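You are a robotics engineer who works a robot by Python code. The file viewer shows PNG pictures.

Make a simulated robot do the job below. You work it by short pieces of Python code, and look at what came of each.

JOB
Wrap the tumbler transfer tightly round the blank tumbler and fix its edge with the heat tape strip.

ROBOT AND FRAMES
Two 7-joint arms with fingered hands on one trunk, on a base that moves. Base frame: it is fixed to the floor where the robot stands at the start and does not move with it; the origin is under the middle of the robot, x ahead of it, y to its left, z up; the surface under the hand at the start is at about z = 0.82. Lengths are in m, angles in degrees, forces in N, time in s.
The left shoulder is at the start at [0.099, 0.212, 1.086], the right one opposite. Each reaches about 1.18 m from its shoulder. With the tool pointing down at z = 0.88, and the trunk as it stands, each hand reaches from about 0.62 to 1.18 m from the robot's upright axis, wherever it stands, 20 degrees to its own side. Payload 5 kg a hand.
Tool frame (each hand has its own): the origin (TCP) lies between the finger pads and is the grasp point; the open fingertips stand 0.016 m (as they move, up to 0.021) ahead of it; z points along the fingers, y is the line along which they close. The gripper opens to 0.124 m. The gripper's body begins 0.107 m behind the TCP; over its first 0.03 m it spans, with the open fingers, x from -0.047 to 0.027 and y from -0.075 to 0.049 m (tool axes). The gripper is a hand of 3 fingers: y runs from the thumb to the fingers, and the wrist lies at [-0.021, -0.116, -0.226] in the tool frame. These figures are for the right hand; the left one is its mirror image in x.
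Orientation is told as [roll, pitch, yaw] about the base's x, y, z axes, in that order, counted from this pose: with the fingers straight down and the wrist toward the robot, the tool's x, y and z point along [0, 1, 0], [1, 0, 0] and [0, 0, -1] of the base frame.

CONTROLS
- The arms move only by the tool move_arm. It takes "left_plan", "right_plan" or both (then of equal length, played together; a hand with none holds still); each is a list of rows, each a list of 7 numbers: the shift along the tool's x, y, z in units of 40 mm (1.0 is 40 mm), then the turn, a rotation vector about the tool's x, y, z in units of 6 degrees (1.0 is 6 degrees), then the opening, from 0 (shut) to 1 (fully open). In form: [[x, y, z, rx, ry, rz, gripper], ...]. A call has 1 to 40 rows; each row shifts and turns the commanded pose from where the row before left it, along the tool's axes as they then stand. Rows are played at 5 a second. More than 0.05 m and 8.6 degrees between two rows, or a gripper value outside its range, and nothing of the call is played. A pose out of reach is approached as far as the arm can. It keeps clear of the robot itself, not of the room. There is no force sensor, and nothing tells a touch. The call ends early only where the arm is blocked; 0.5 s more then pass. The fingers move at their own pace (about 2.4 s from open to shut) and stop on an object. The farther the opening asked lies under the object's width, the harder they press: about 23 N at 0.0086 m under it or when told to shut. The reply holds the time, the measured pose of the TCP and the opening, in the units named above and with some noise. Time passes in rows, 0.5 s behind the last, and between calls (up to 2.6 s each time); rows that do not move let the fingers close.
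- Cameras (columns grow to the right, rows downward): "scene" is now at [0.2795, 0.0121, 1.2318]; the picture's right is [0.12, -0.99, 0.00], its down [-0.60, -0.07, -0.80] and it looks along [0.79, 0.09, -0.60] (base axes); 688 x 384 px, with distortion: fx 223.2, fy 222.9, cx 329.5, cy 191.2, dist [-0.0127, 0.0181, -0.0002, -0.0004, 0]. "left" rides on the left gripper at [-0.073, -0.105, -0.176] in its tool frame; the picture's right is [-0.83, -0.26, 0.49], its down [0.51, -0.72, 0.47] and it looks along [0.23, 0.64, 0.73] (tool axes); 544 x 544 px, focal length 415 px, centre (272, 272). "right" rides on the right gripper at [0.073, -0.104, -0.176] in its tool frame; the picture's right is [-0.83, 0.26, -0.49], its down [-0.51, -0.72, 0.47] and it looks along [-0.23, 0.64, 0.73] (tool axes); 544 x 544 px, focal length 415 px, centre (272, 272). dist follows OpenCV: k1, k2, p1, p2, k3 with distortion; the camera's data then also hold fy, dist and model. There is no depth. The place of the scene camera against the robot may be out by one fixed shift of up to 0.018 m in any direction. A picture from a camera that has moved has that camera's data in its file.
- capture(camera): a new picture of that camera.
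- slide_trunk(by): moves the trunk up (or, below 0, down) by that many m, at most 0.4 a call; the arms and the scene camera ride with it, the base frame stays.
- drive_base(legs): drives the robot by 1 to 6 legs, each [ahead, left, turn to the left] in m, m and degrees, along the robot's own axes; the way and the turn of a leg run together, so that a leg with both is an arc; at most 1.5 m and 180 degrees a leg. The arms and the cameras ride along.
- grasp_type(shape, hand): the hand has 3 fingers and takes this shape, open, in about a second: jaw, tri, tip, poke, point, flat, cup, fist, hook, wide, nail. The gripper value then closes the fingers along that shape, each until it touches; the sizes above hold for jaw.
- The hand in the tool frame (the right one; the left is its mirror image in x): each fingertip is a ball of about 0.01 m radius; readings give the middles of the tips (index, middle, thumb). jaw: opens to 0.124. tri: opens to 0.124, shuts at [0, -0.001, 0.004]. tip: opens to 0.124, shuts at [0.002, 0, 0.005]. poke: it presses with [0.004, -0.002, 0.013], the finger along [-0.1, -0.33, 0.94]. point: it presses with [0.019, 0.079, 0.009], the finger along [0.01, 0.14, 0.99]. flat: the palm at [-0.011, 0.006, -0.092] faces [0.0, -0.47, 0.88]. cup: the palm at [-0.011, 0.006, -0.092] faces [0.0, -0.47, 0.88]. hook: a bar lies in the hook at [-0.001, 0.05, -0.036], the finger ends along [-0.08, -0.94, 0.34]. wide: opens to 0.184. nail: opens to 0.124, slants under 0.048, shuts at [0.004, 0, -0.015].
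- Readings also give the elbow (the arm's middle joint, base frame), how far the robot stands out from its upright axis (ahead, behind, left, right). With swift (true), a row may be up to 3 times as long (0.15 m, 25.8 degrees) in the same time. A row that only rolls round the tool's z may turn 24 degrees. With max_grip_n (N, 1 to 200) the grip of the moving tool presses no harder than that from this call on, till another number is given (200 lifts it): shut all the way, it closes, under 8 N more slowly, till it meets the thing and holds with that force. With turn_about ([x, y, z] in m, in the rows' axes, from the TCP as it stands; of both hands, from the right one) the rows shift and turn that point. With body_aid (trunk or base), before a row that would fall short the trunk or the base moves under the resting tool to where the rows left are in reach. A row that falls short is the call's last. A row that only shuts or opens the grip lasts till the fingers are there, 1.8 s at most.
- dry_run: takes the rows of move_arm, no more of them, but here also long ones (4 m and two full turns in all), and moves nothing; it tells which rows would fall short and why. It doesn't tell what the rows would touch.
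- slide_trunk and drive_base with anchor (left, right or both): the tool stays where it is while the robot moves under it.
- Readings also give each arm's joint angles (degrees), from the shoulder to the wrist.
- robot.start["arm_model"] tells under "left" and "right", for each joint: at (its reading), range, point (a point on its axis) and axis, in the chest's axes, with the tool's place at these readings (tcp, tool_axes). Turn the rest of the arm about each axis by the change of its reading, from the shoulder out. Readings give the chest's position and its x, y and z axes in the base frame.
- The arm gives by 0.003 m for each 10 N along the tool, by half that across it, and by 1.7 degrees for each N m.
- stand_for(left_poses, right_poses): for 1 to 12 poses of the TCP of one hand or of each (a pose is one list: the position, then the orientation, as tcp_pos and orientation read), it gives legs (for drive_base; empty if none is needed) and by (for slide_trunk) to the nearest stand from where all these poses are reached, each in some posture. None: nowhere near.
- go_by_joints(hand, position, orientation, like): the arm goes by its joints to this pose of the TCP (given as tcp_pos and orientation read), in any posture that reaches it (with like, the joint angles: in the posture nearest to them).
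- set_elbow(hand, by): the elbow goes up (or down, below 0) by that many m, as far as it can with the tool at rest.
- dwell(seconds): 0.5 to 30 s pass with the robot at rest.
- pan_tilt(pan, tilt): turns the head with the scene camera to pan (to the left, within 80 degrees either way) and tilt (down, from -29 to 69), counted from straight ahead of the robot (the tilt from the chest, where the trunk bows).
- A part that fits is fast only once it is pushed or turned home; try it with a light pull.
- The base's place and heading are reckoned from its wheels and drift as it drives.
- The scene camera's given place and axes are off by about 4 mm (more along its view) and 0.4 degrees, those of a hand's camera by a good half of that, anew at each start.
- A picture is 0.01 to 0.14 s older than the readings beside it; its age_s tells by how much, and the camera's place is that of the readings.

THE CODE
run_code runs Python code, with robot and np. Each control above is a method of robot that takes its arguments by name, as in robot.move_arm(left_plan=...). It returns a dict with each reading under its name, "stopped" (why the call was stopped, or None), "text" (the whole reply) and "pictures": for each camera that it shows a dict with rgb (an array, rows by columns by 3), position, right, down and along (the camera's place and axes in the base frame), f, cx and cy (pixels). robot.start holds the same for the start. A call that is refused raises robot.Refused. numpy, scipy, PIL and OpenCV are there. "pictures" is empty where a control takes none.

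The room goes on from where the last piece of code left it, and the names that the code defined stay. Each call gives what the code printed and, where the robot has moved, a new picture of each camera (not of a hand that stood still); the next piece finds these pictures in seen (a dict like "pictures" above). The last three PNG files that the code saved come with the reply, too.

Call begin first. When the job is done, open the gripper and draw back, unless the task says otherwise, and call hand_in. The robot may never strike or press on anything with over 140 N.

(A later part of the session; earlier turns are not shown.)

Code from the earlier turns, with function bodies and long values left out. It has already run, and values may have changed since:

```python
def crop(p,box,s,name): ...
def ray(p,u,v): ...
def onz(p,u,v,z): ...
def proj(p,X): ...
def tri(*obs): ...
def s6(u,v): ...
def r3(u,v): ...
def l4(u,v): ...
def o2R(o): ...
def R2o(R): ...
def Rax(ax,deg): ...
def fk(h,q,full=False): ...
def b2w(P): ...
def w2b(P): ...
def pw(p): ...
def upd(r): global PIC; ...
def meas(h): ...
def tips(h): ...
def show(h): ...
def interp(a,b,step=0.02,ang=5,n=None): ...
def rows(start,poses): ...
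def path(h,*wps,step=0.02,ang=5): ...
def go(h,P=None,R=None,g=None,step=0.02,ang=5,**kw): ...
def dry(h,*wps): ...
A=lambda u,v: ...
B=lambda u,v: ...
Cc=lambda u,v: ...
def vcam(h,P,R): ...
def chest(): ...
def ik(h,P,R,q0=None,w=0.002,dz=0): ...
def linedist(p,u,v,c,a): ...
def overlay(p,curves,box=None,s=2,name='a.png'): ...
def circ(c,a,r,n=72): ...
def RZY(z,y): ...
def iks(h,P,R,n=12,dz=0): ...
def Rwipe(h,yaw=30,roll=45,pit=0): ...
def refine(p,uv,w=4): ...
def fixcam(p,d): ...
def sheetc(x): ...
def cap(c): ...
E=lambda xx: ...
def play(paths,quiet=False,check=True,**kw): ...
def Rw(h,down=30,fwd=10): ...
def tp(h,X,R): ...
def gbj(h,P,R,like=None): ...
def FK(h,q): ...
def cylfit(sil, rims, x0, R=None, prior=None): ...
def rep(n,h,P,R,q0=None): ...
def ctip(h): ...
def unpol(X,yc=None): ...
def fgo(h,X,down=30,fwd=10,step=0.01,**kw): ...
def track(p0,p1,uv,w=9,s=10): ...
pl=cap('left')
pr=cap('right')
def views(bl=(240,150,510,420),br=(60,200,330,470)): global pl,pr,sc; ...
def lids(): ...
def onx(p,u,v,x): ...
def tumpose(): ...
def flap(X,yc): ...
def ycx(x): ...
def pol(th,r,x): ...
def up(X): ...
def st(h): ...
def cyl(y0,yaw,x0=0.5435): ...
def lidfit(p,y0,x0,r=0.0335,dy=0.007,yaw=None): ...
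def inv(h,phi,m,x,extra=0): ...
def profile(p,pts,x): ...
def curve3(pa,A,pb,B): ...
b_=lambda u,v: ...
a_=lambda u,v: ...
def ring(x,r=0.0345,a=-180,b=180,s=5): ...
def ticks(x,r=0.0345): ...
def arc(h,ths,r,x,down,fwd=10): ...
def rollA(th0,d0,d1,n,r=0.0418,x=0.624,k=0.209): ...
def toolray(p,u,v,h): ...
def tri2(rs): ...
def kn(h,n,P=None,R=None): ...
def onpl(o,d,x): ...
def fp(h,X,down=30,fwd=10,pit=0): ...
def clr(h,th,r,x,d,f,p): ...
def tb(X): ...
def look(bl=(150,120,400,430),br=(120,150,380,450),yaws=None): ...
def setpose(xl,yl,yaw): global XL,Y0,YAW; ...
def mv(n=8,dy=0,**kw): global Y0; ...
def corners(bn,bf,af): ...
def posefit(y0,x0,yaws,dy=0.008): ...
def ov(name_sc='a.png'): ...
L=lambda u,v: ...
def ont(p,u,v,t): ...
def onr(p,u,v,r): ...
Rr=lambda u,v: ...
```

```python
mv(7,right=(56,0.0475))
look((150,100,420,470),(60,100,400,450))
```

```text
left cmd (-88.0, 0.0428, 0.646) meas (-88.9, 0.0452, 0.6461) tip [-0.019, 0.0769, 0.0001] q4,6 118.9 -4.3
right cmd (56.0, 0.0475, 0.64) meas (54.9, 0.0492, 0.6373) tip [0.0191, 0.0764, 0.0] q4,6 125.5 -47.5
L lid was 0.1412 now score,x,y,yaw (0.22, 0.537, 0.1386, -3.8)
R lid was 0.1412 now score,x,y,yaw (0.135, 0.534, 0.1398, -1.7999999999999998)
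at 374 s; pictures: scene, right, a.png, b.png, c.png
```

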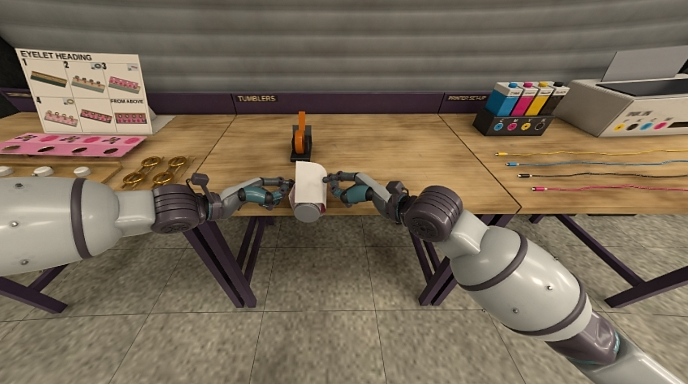

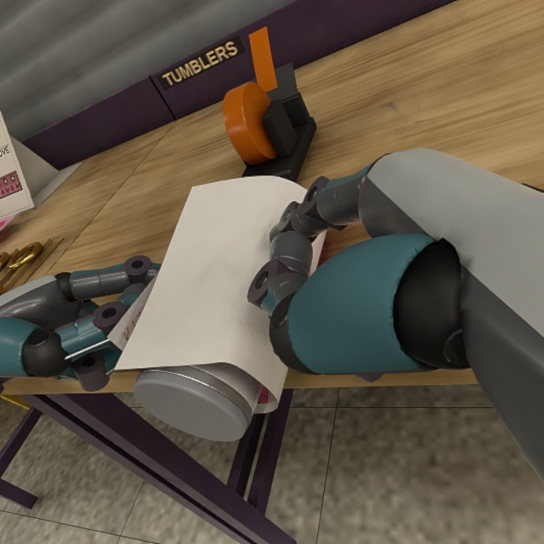

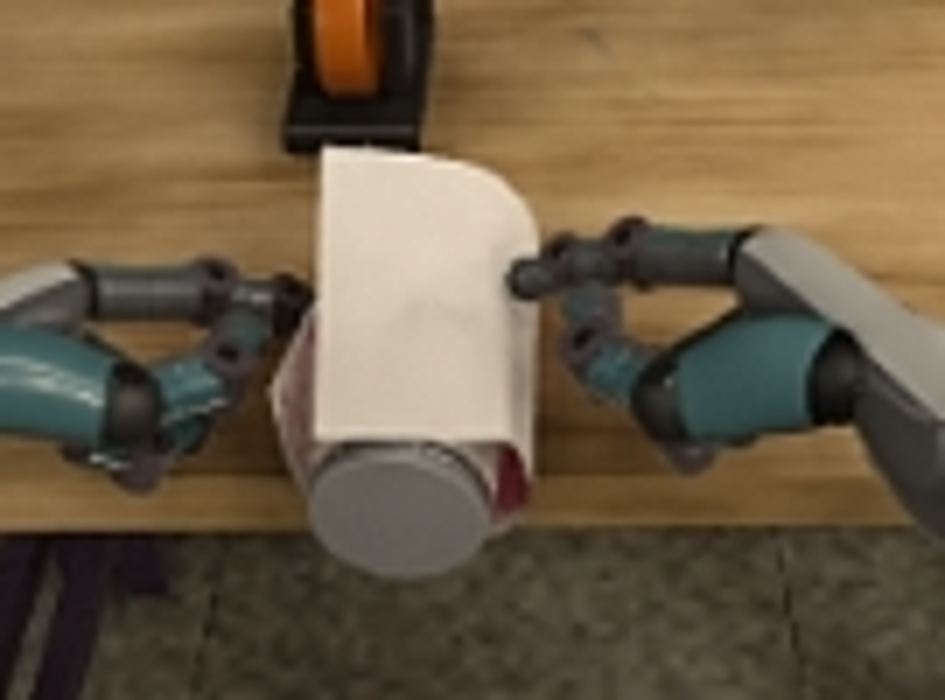

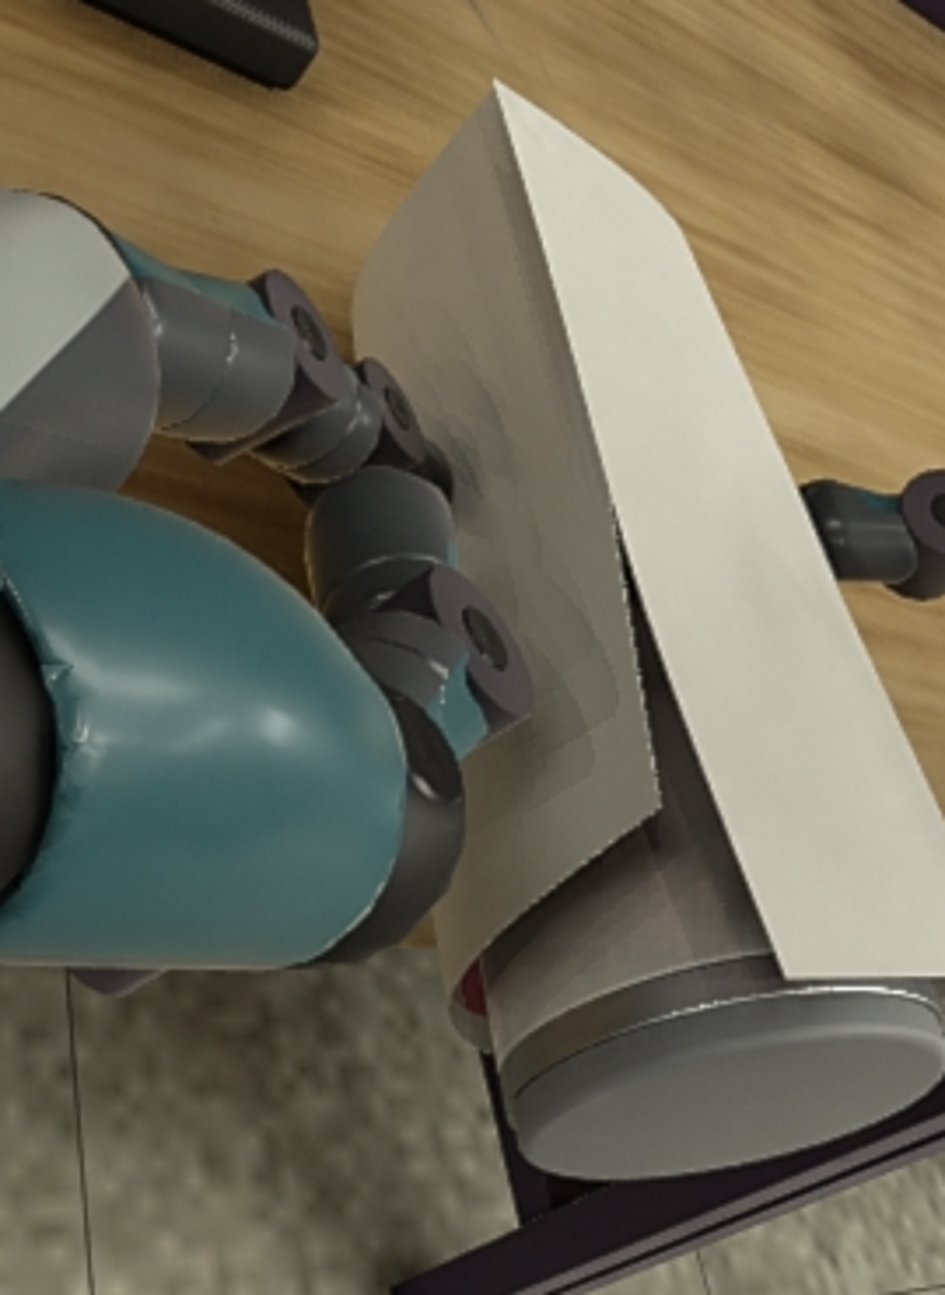

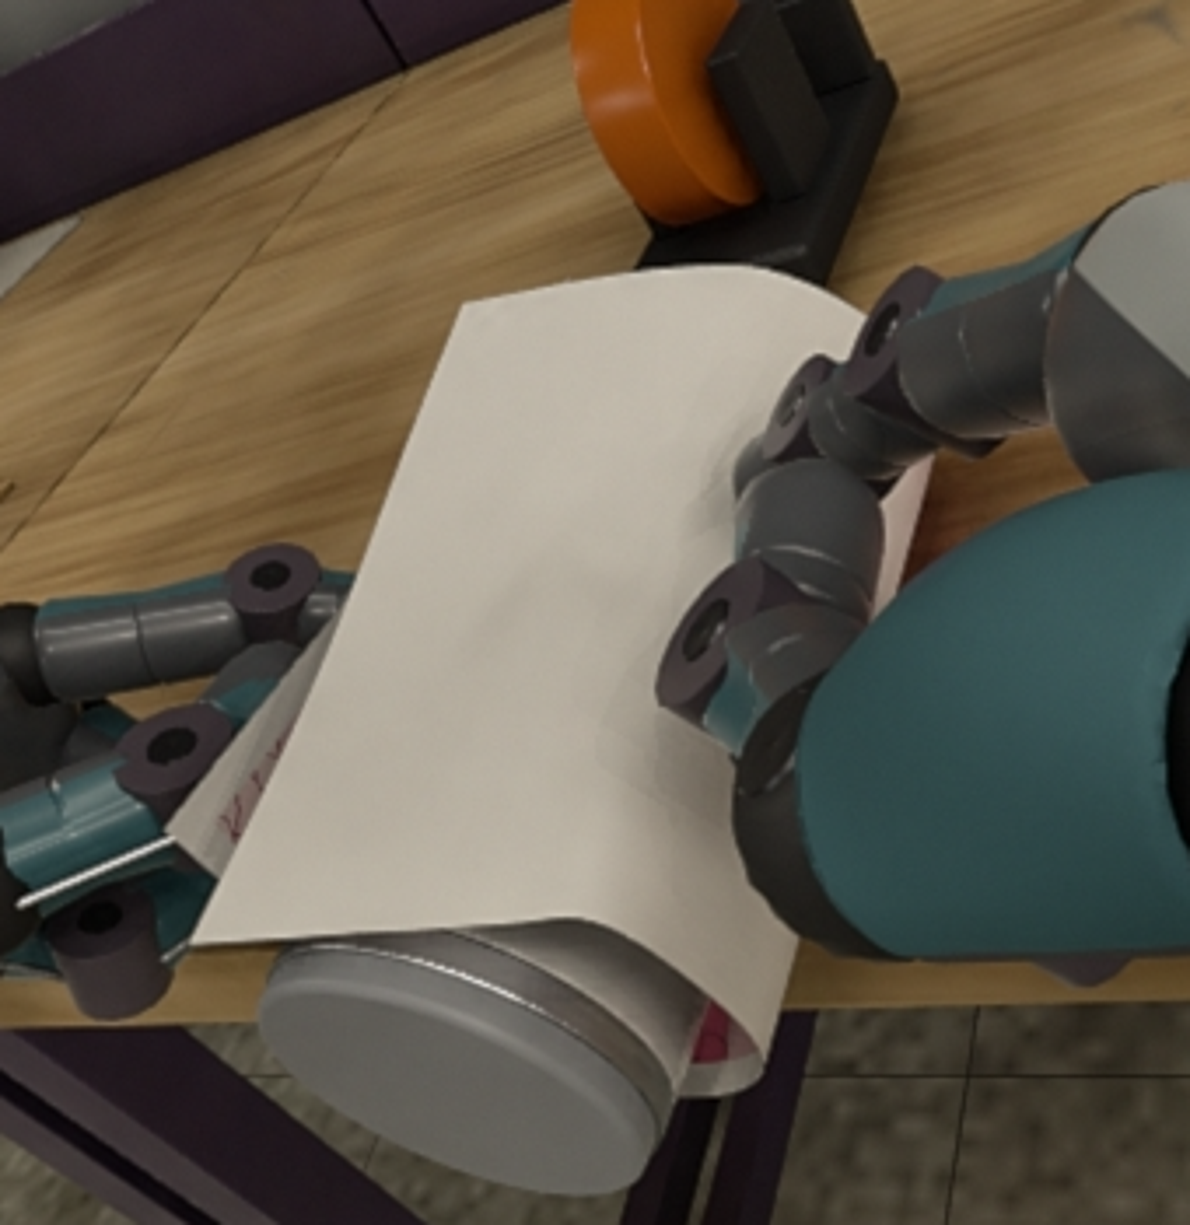

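```python
setpose(0.5355,0.140,-3.6);st('left');st('right')
mv(8,left=(-88,0.0425,0.636))
look((150,100,440,470),(60,100,400,450))
```

```text
left cmd (-88.0, 0.0436, 0.646) meas (-89.0, 0.046, 0.6461) tip [-0.019, 0.0769, 0.0001] q4,6 118.9 -4.3
right cmd (55.4, 0.0468, 0.64) meas (54.3, 0.0485, 0.6373) tip [0.0191, 0.0764, 0.0] q4,6 125.5 -47.5
left cmd (-88.0, 0.0425, 0.636) meas (-88.7, 0.0442, 0.637) tip [-0.019, 0.0769, 0.0001] q4,6 120.3 -5.3
right cmd (55.4, 0.0468, 0.64) meas (53.9, 0.0483, 0.6373) tip [0.0191, 0.0764, 0.0] q4,6 125.5 -47.5
L lid was 0.14 now score,x,y,yaw (0.197, 0.536, 0.1338, -3.6)
R lid was 0.14 now score,x,y,yaw (0.15, 0.533, 0.1338, -3.6)
at 376 s; pictures: scene, left, a.png, b.png, c.png
```

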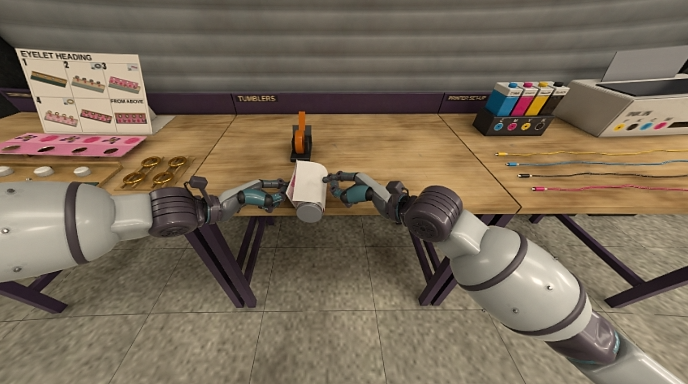

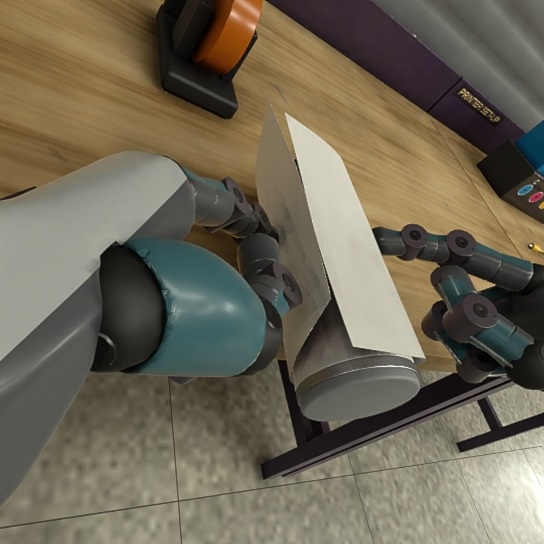

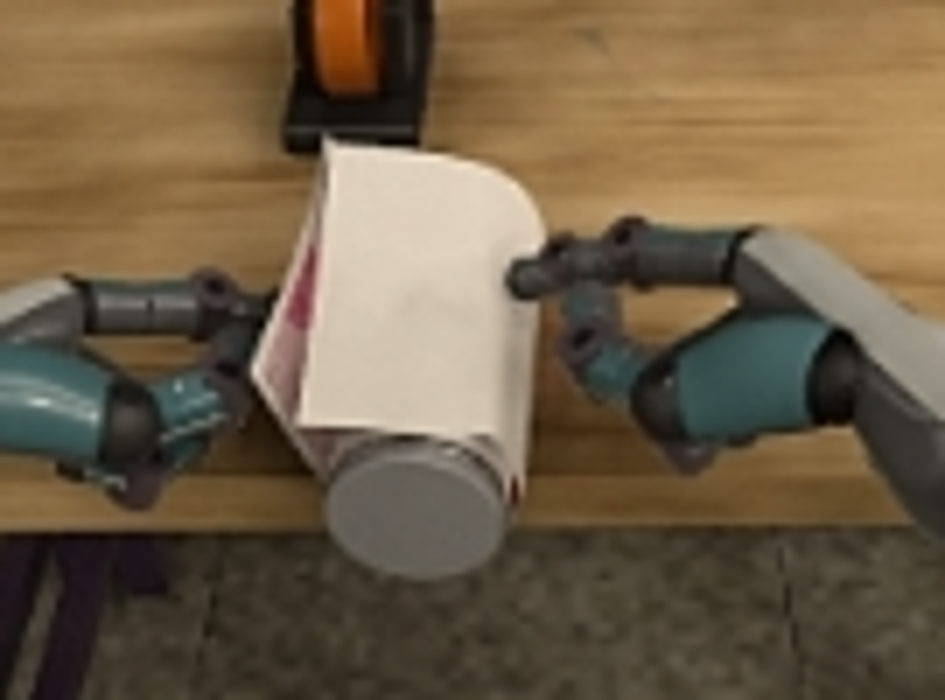

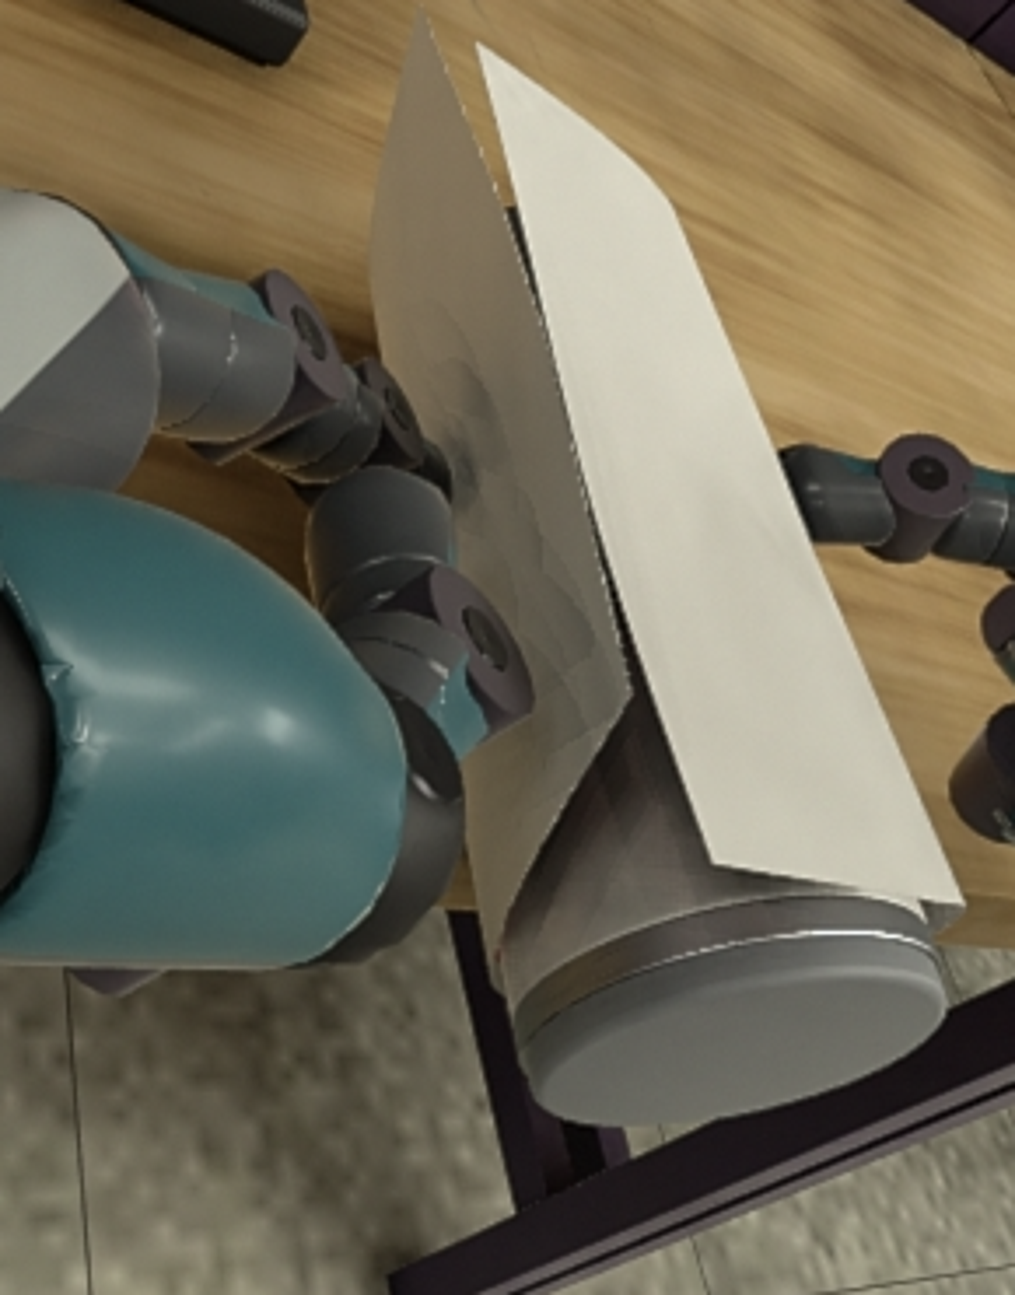

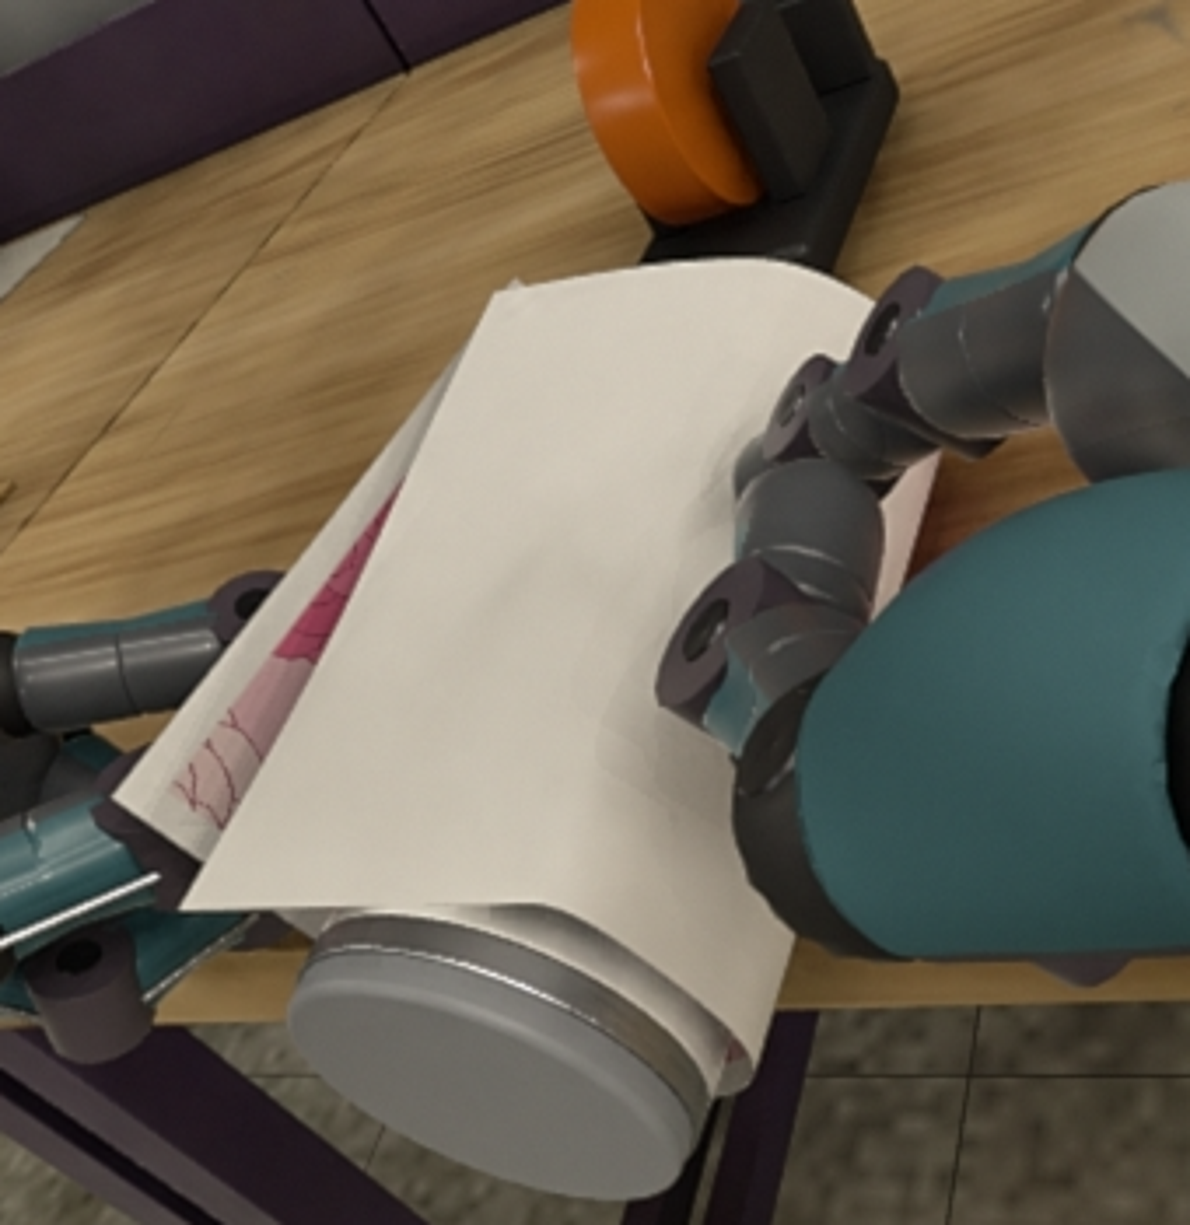

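```python
setpose(0.5345,0.1342,-3.6);st('left');st('right')
mv(3,right=(49,0.0465))
mv(8,right=(31,0.0470,0.640,42))
look((150,90,440,470),(60,100,400,450))
```

```text
left cmd (-88.2, 0.0484, 0.636) meas (-88.8, 0.05, 0.637) tip [-0.019, 0.0769, 0.0001] q4,6 120.3 -5.3
right cmd (50.9, 0.0421, 0.64) meas (49.4, 0.0437, 0.6373) tip [0.0191, 0.0764, 0.0] q4,6 125.5 -47.5
left cmd (-88.2, 0.0484, 0.636) meas (-88.8, 0.0501, 0.637) tip [-0.019, 0.0769, 0.0001] q4,6 120.2 -5.3
right cmd (31.0, 0.047, 0.64) meas (32.3, 0.0479, 0.6391) tip [0.0191, 0.0764, 0.0] q4,6 127.6 -60.0
L lid was 0.1342 now score,x,y,yaw (0.196, 0.5365, 0.1344, -3.6)
R lid was 0.1342 now score,x,y,yaw (0.154, 0.5335, 0.1348, -3.6)
at 379 s; pictures: scene, right, a.png, b.png, c.png
```

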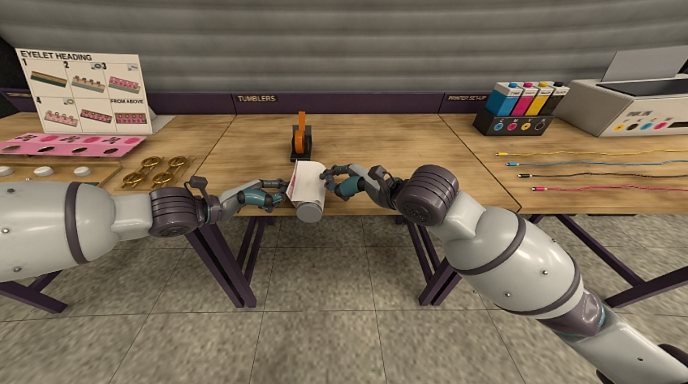

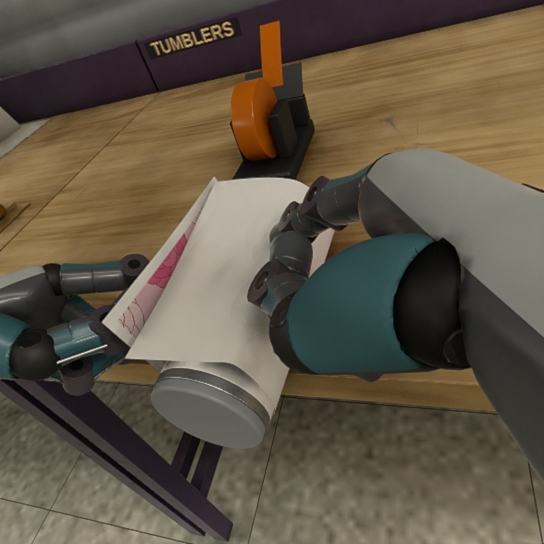

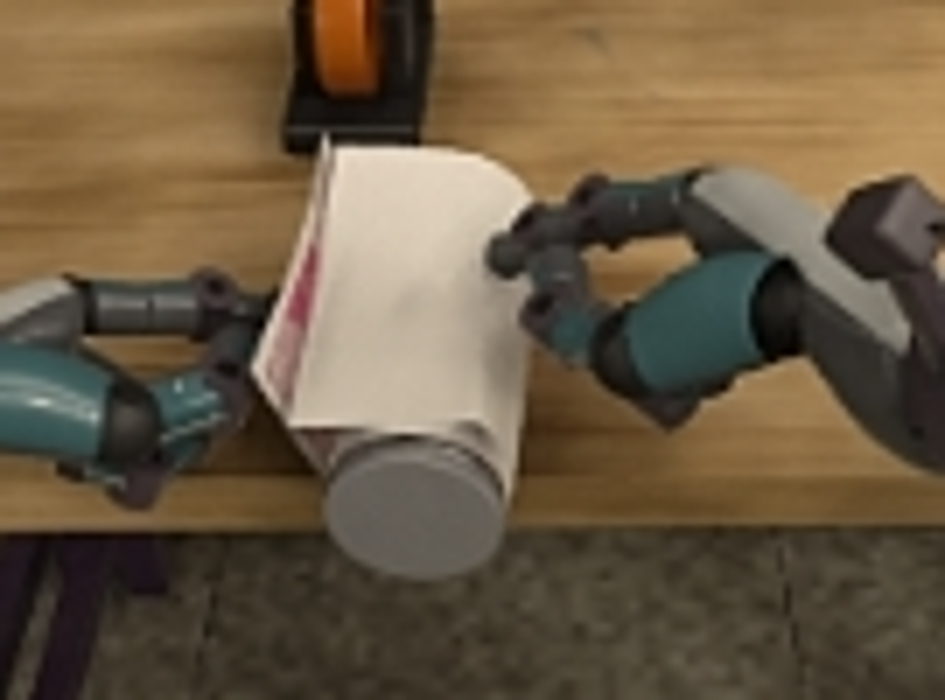

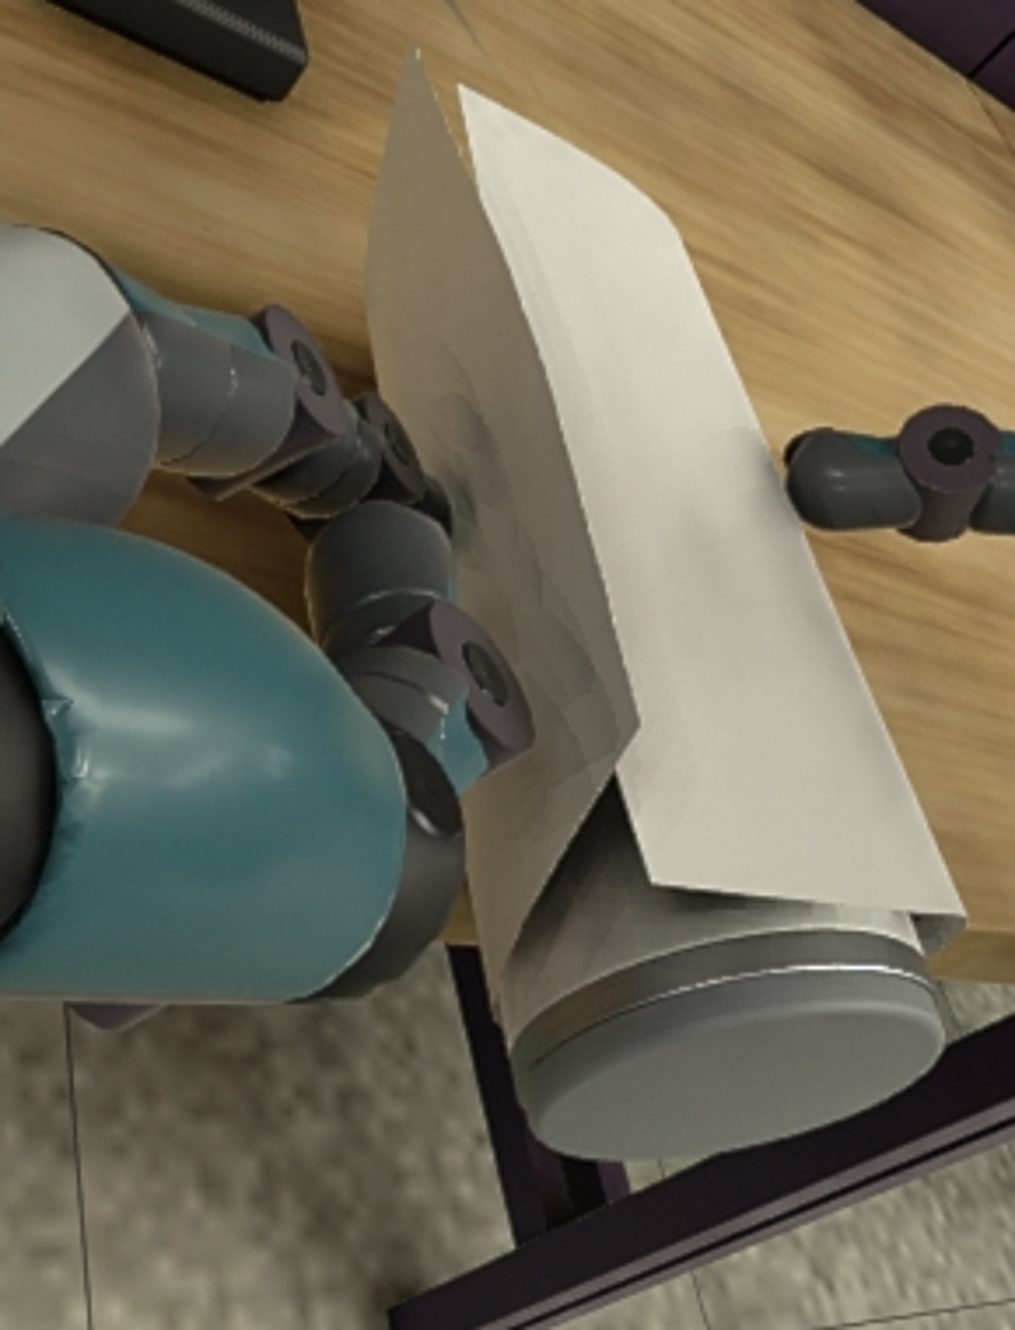

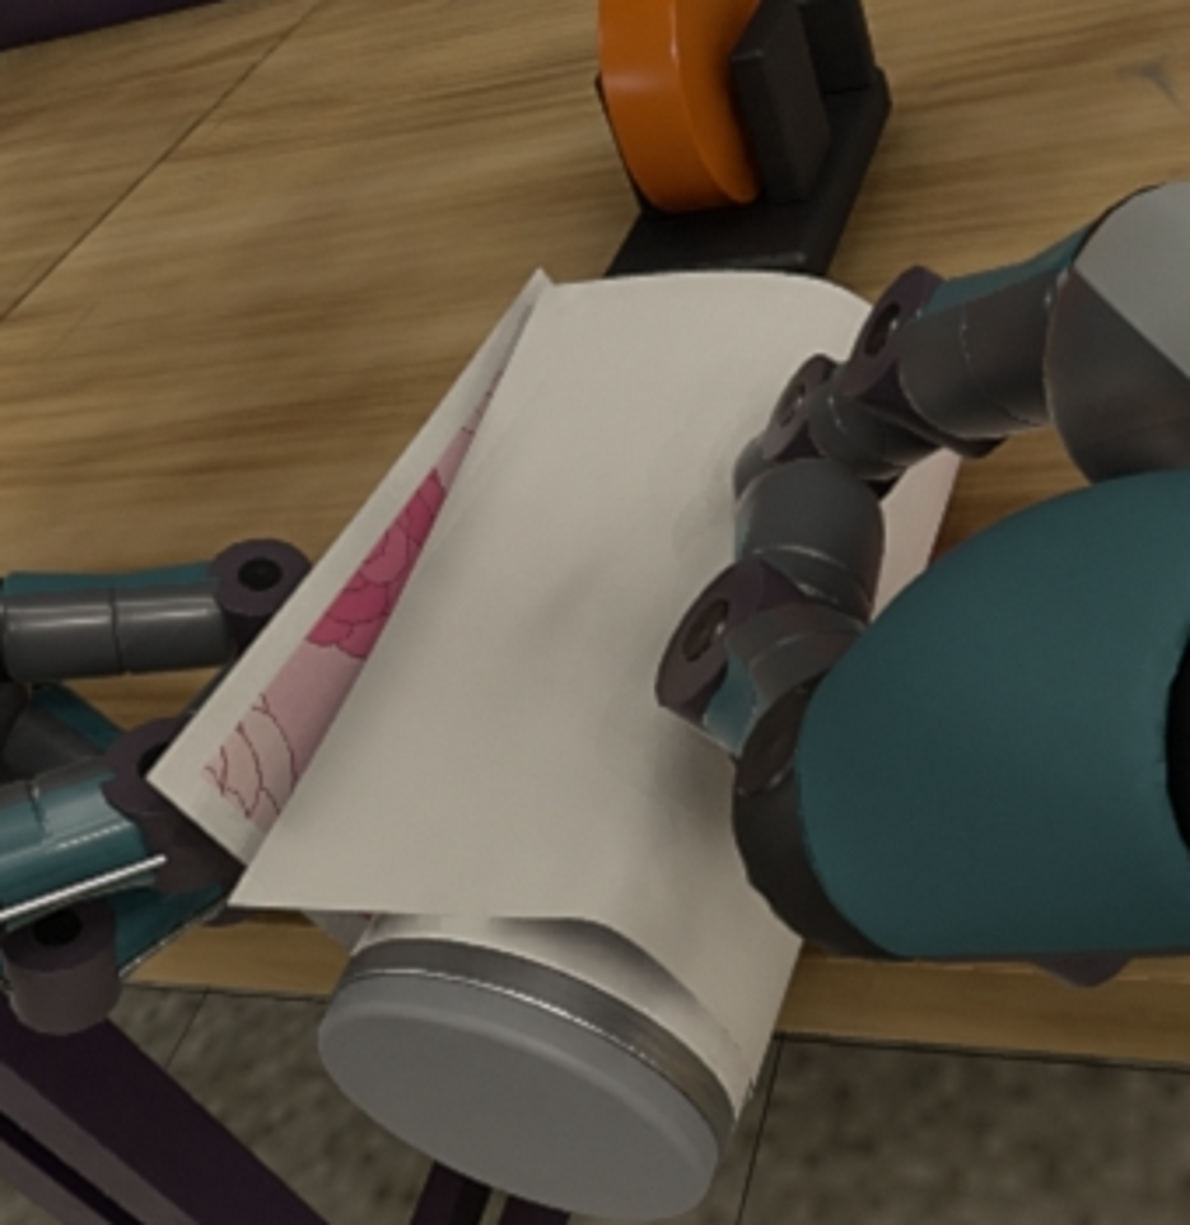

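```python
mv(3,right=(30,0.0420,0.640,46))
mv(8,right=(50,0.0418,0.640,40))
look((150,70,440,470),(60,80,400,450))
```

```text
left cmd (-88.2, 0.0484, 0.636) meas (-88.8, 0.05, 0.6371) tip [-0.019, 0.0769, 0.0001] q4,6 120.2 -5.3
right cmd (50.0, 0.0418, 0.64) meas (50.4, 0.0423, 0.637) tip [0.0191, 0.0764, 0.0] q4,6 126.7 -55.8
L lid was 0.1342 now score,x,y,yaw (0.196, 0.5365, 0.134, -3.6)
R lid was 0.1342 now score,x,y,yaw (0.173, 0.5345, 0.1352, -3.6)
at 382 s; pictures: scene, right, a.png, b.png, c.png
```

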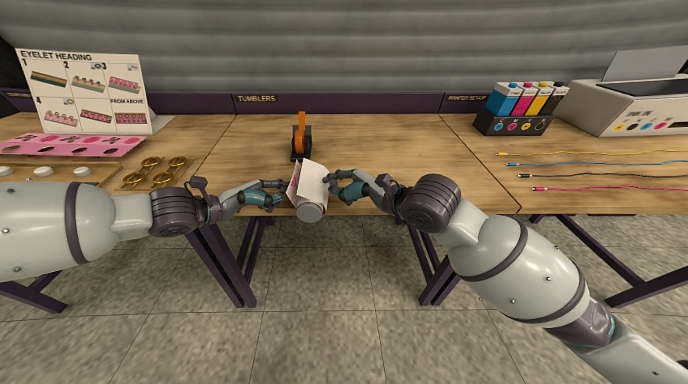

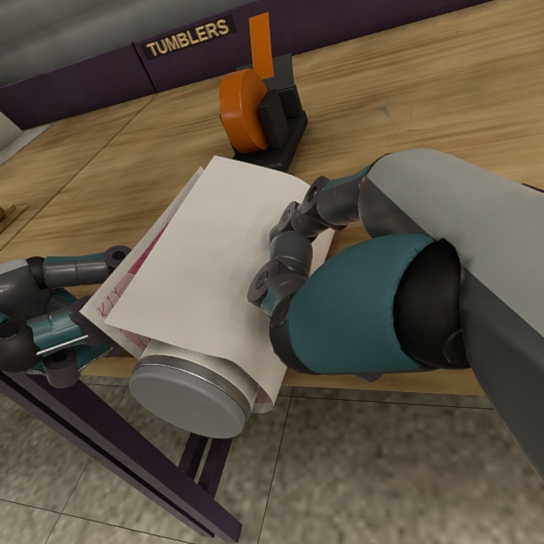

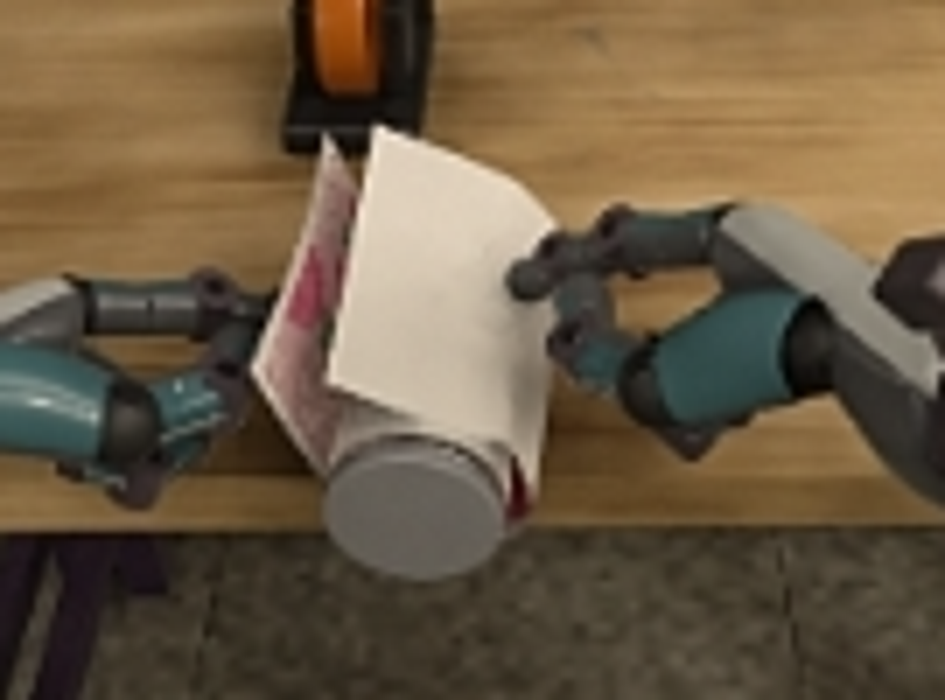

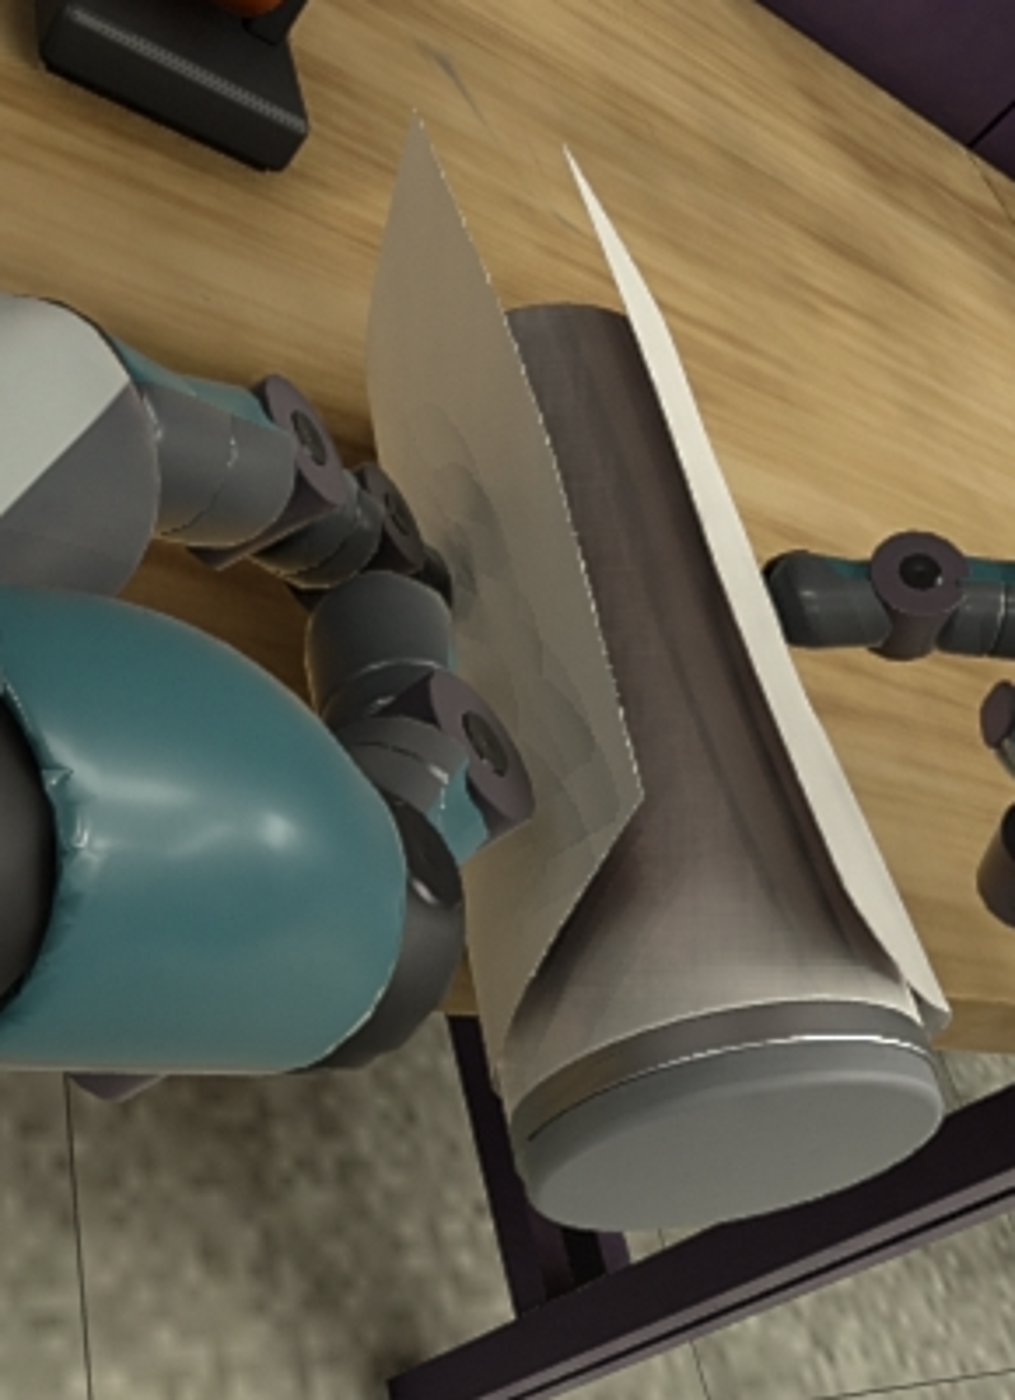

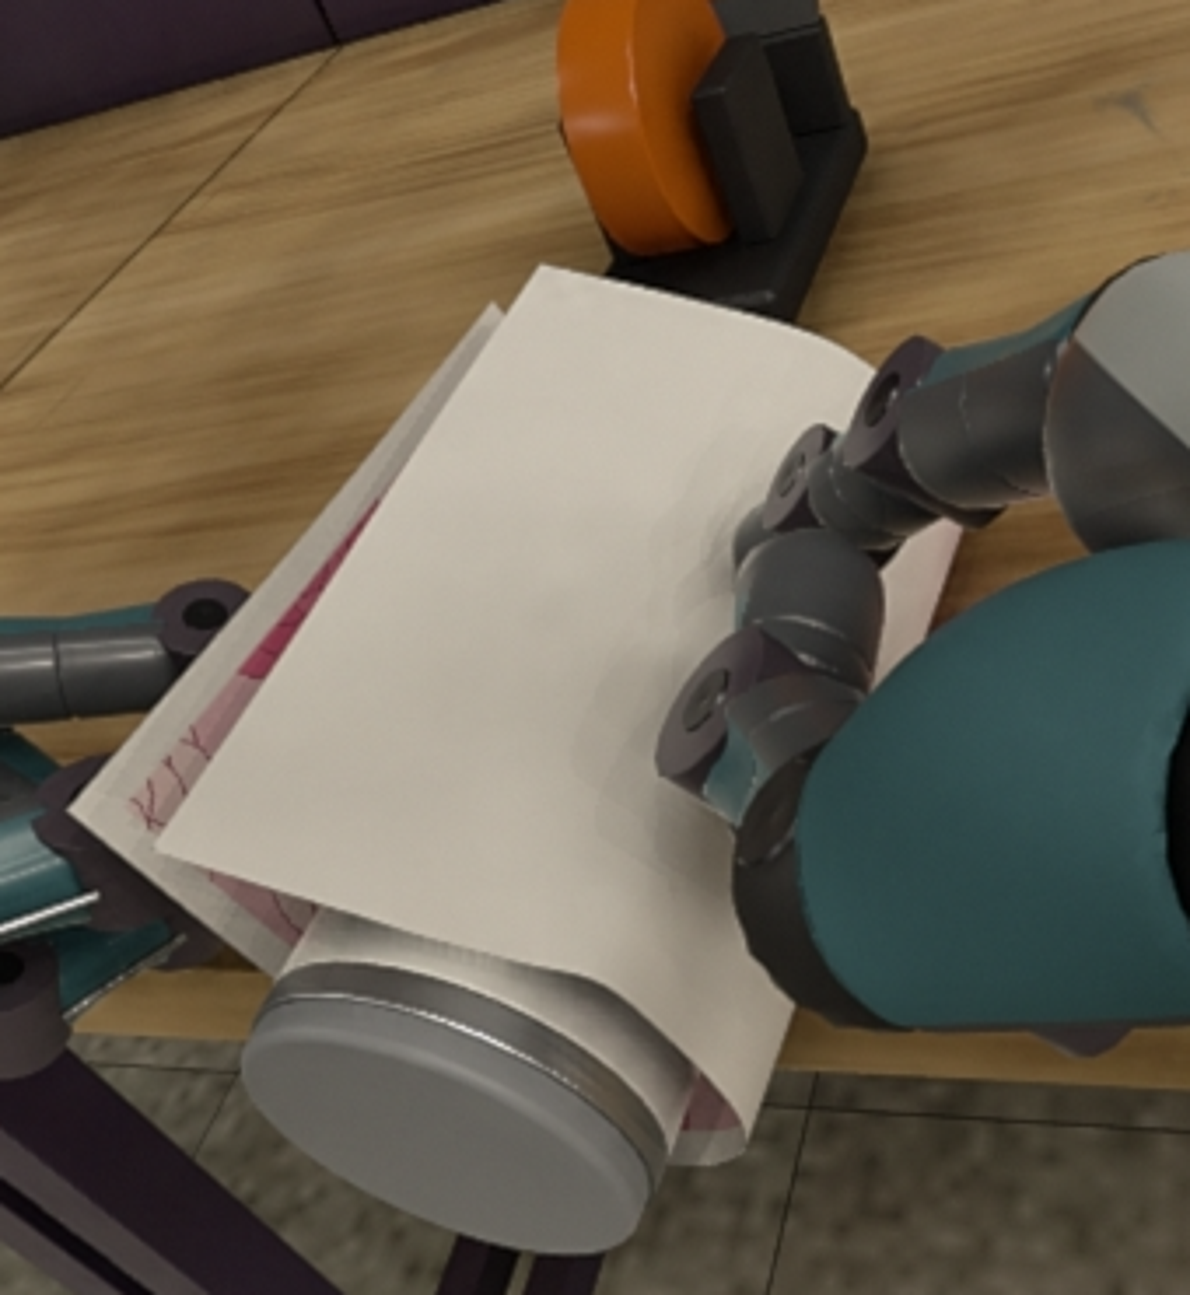

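```python
L=lambda u,v:(pl,150+u/3.5,70+v/3.5);Rr=lambda u,v:(pr,60+u/3.5,80+v/3.5)
setpose(0.5355,0.1346,-3.6)
for n,o in [('Bnear',(L(845,888),Rr(155,848))),('Bfar',(L(566,144),Rr(541,265))),('Anear',(L(642,798),Rr(70,810))),('Afar',(L(416,110),Rr(493,302)))]:
    X,e=tri(*o);print(n,X,e,tb(X))
print(tb(tips('left')[0]),tb(tips('right')[0]))
print('base',tb(onr(*L(560,304),0.034)))
```

```text
Bnear [0.5526 0.1631 0.9088] [0.0012, 0.0012] th -28.7 r 0.0615 t 0.0152 | flat(B) -57.4 flat(A) 0.0
Bfar [0.7127 0.1591 0.91  ] [0.0022, 0.0022] th -32.8 r 0.0657 t 0.1753 | flat(B) -67.3 flat(A) 1.7
Anear [0.5641 0.192  0.9044] [0.0012, 0.0012] th -50.0 r 0.0772 t 0.0250 | flat(B) -101.1 flat(A) 1.2
Afar [0.7248 0.1826 0.8971] [0.0019, 0.0019] th -54.7 r 0.0733 t 0.1859 | flat(B) -100.1 flat(A) -9.3
th -88.8 r 0.0494 t 0.0987 | flat(B) -101.8 flat(A) -75.8 th 50.7 r 0.0426 t 0.1038 | flat(B) 45.1 flat(A) 56.3
base th -28.4 r 0.0340 t 0.1707 | flat(B) -28.4 flat(A) -28.4
at 382 s; pictures: none, as the robot has not moved
```

```python
print(clr('left',-97,0.0425,0.633,28,-2,8)[0])
mv(4,right=(56,0.0418))
mv(7,left=(-96,0.0425,0.633,28))
look((150,70,440,470),(60,80,400,450))
```

```text
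left (-97, 0.633, 28, -2, 8) ['PIP th -97.5 r 0.0928 t 0.0484 z0.843', 'thumb th -74.4 r 0.0707 t 0.0577 z0.874']
[0.5546 0.1817 0.8446]
left cmd (-96.0, 0.0425, 0.633) meas (-97.3, 0.0442, 0.6357) tip [-0.0198, 0.0782, -0.0001] q4,6 121.0 -8.7
right cmd (56.0, 0.0418, 0.64) meas (55.8, 0.0438, 0.6388) tip [0.0191, 0.0764, 0.0] q4,6 126.6 -55.3
L lid was 0.1346 now score,x,y,yaw (0.174, 0.5375, 0.134, -5.6)
R lid was 0.1346 now score,x,y,yaw (0.159, 0.5345, 0.136, -3.6)
at 384 s; pictures: scene, right, left, a.png, b.png, c.png
```

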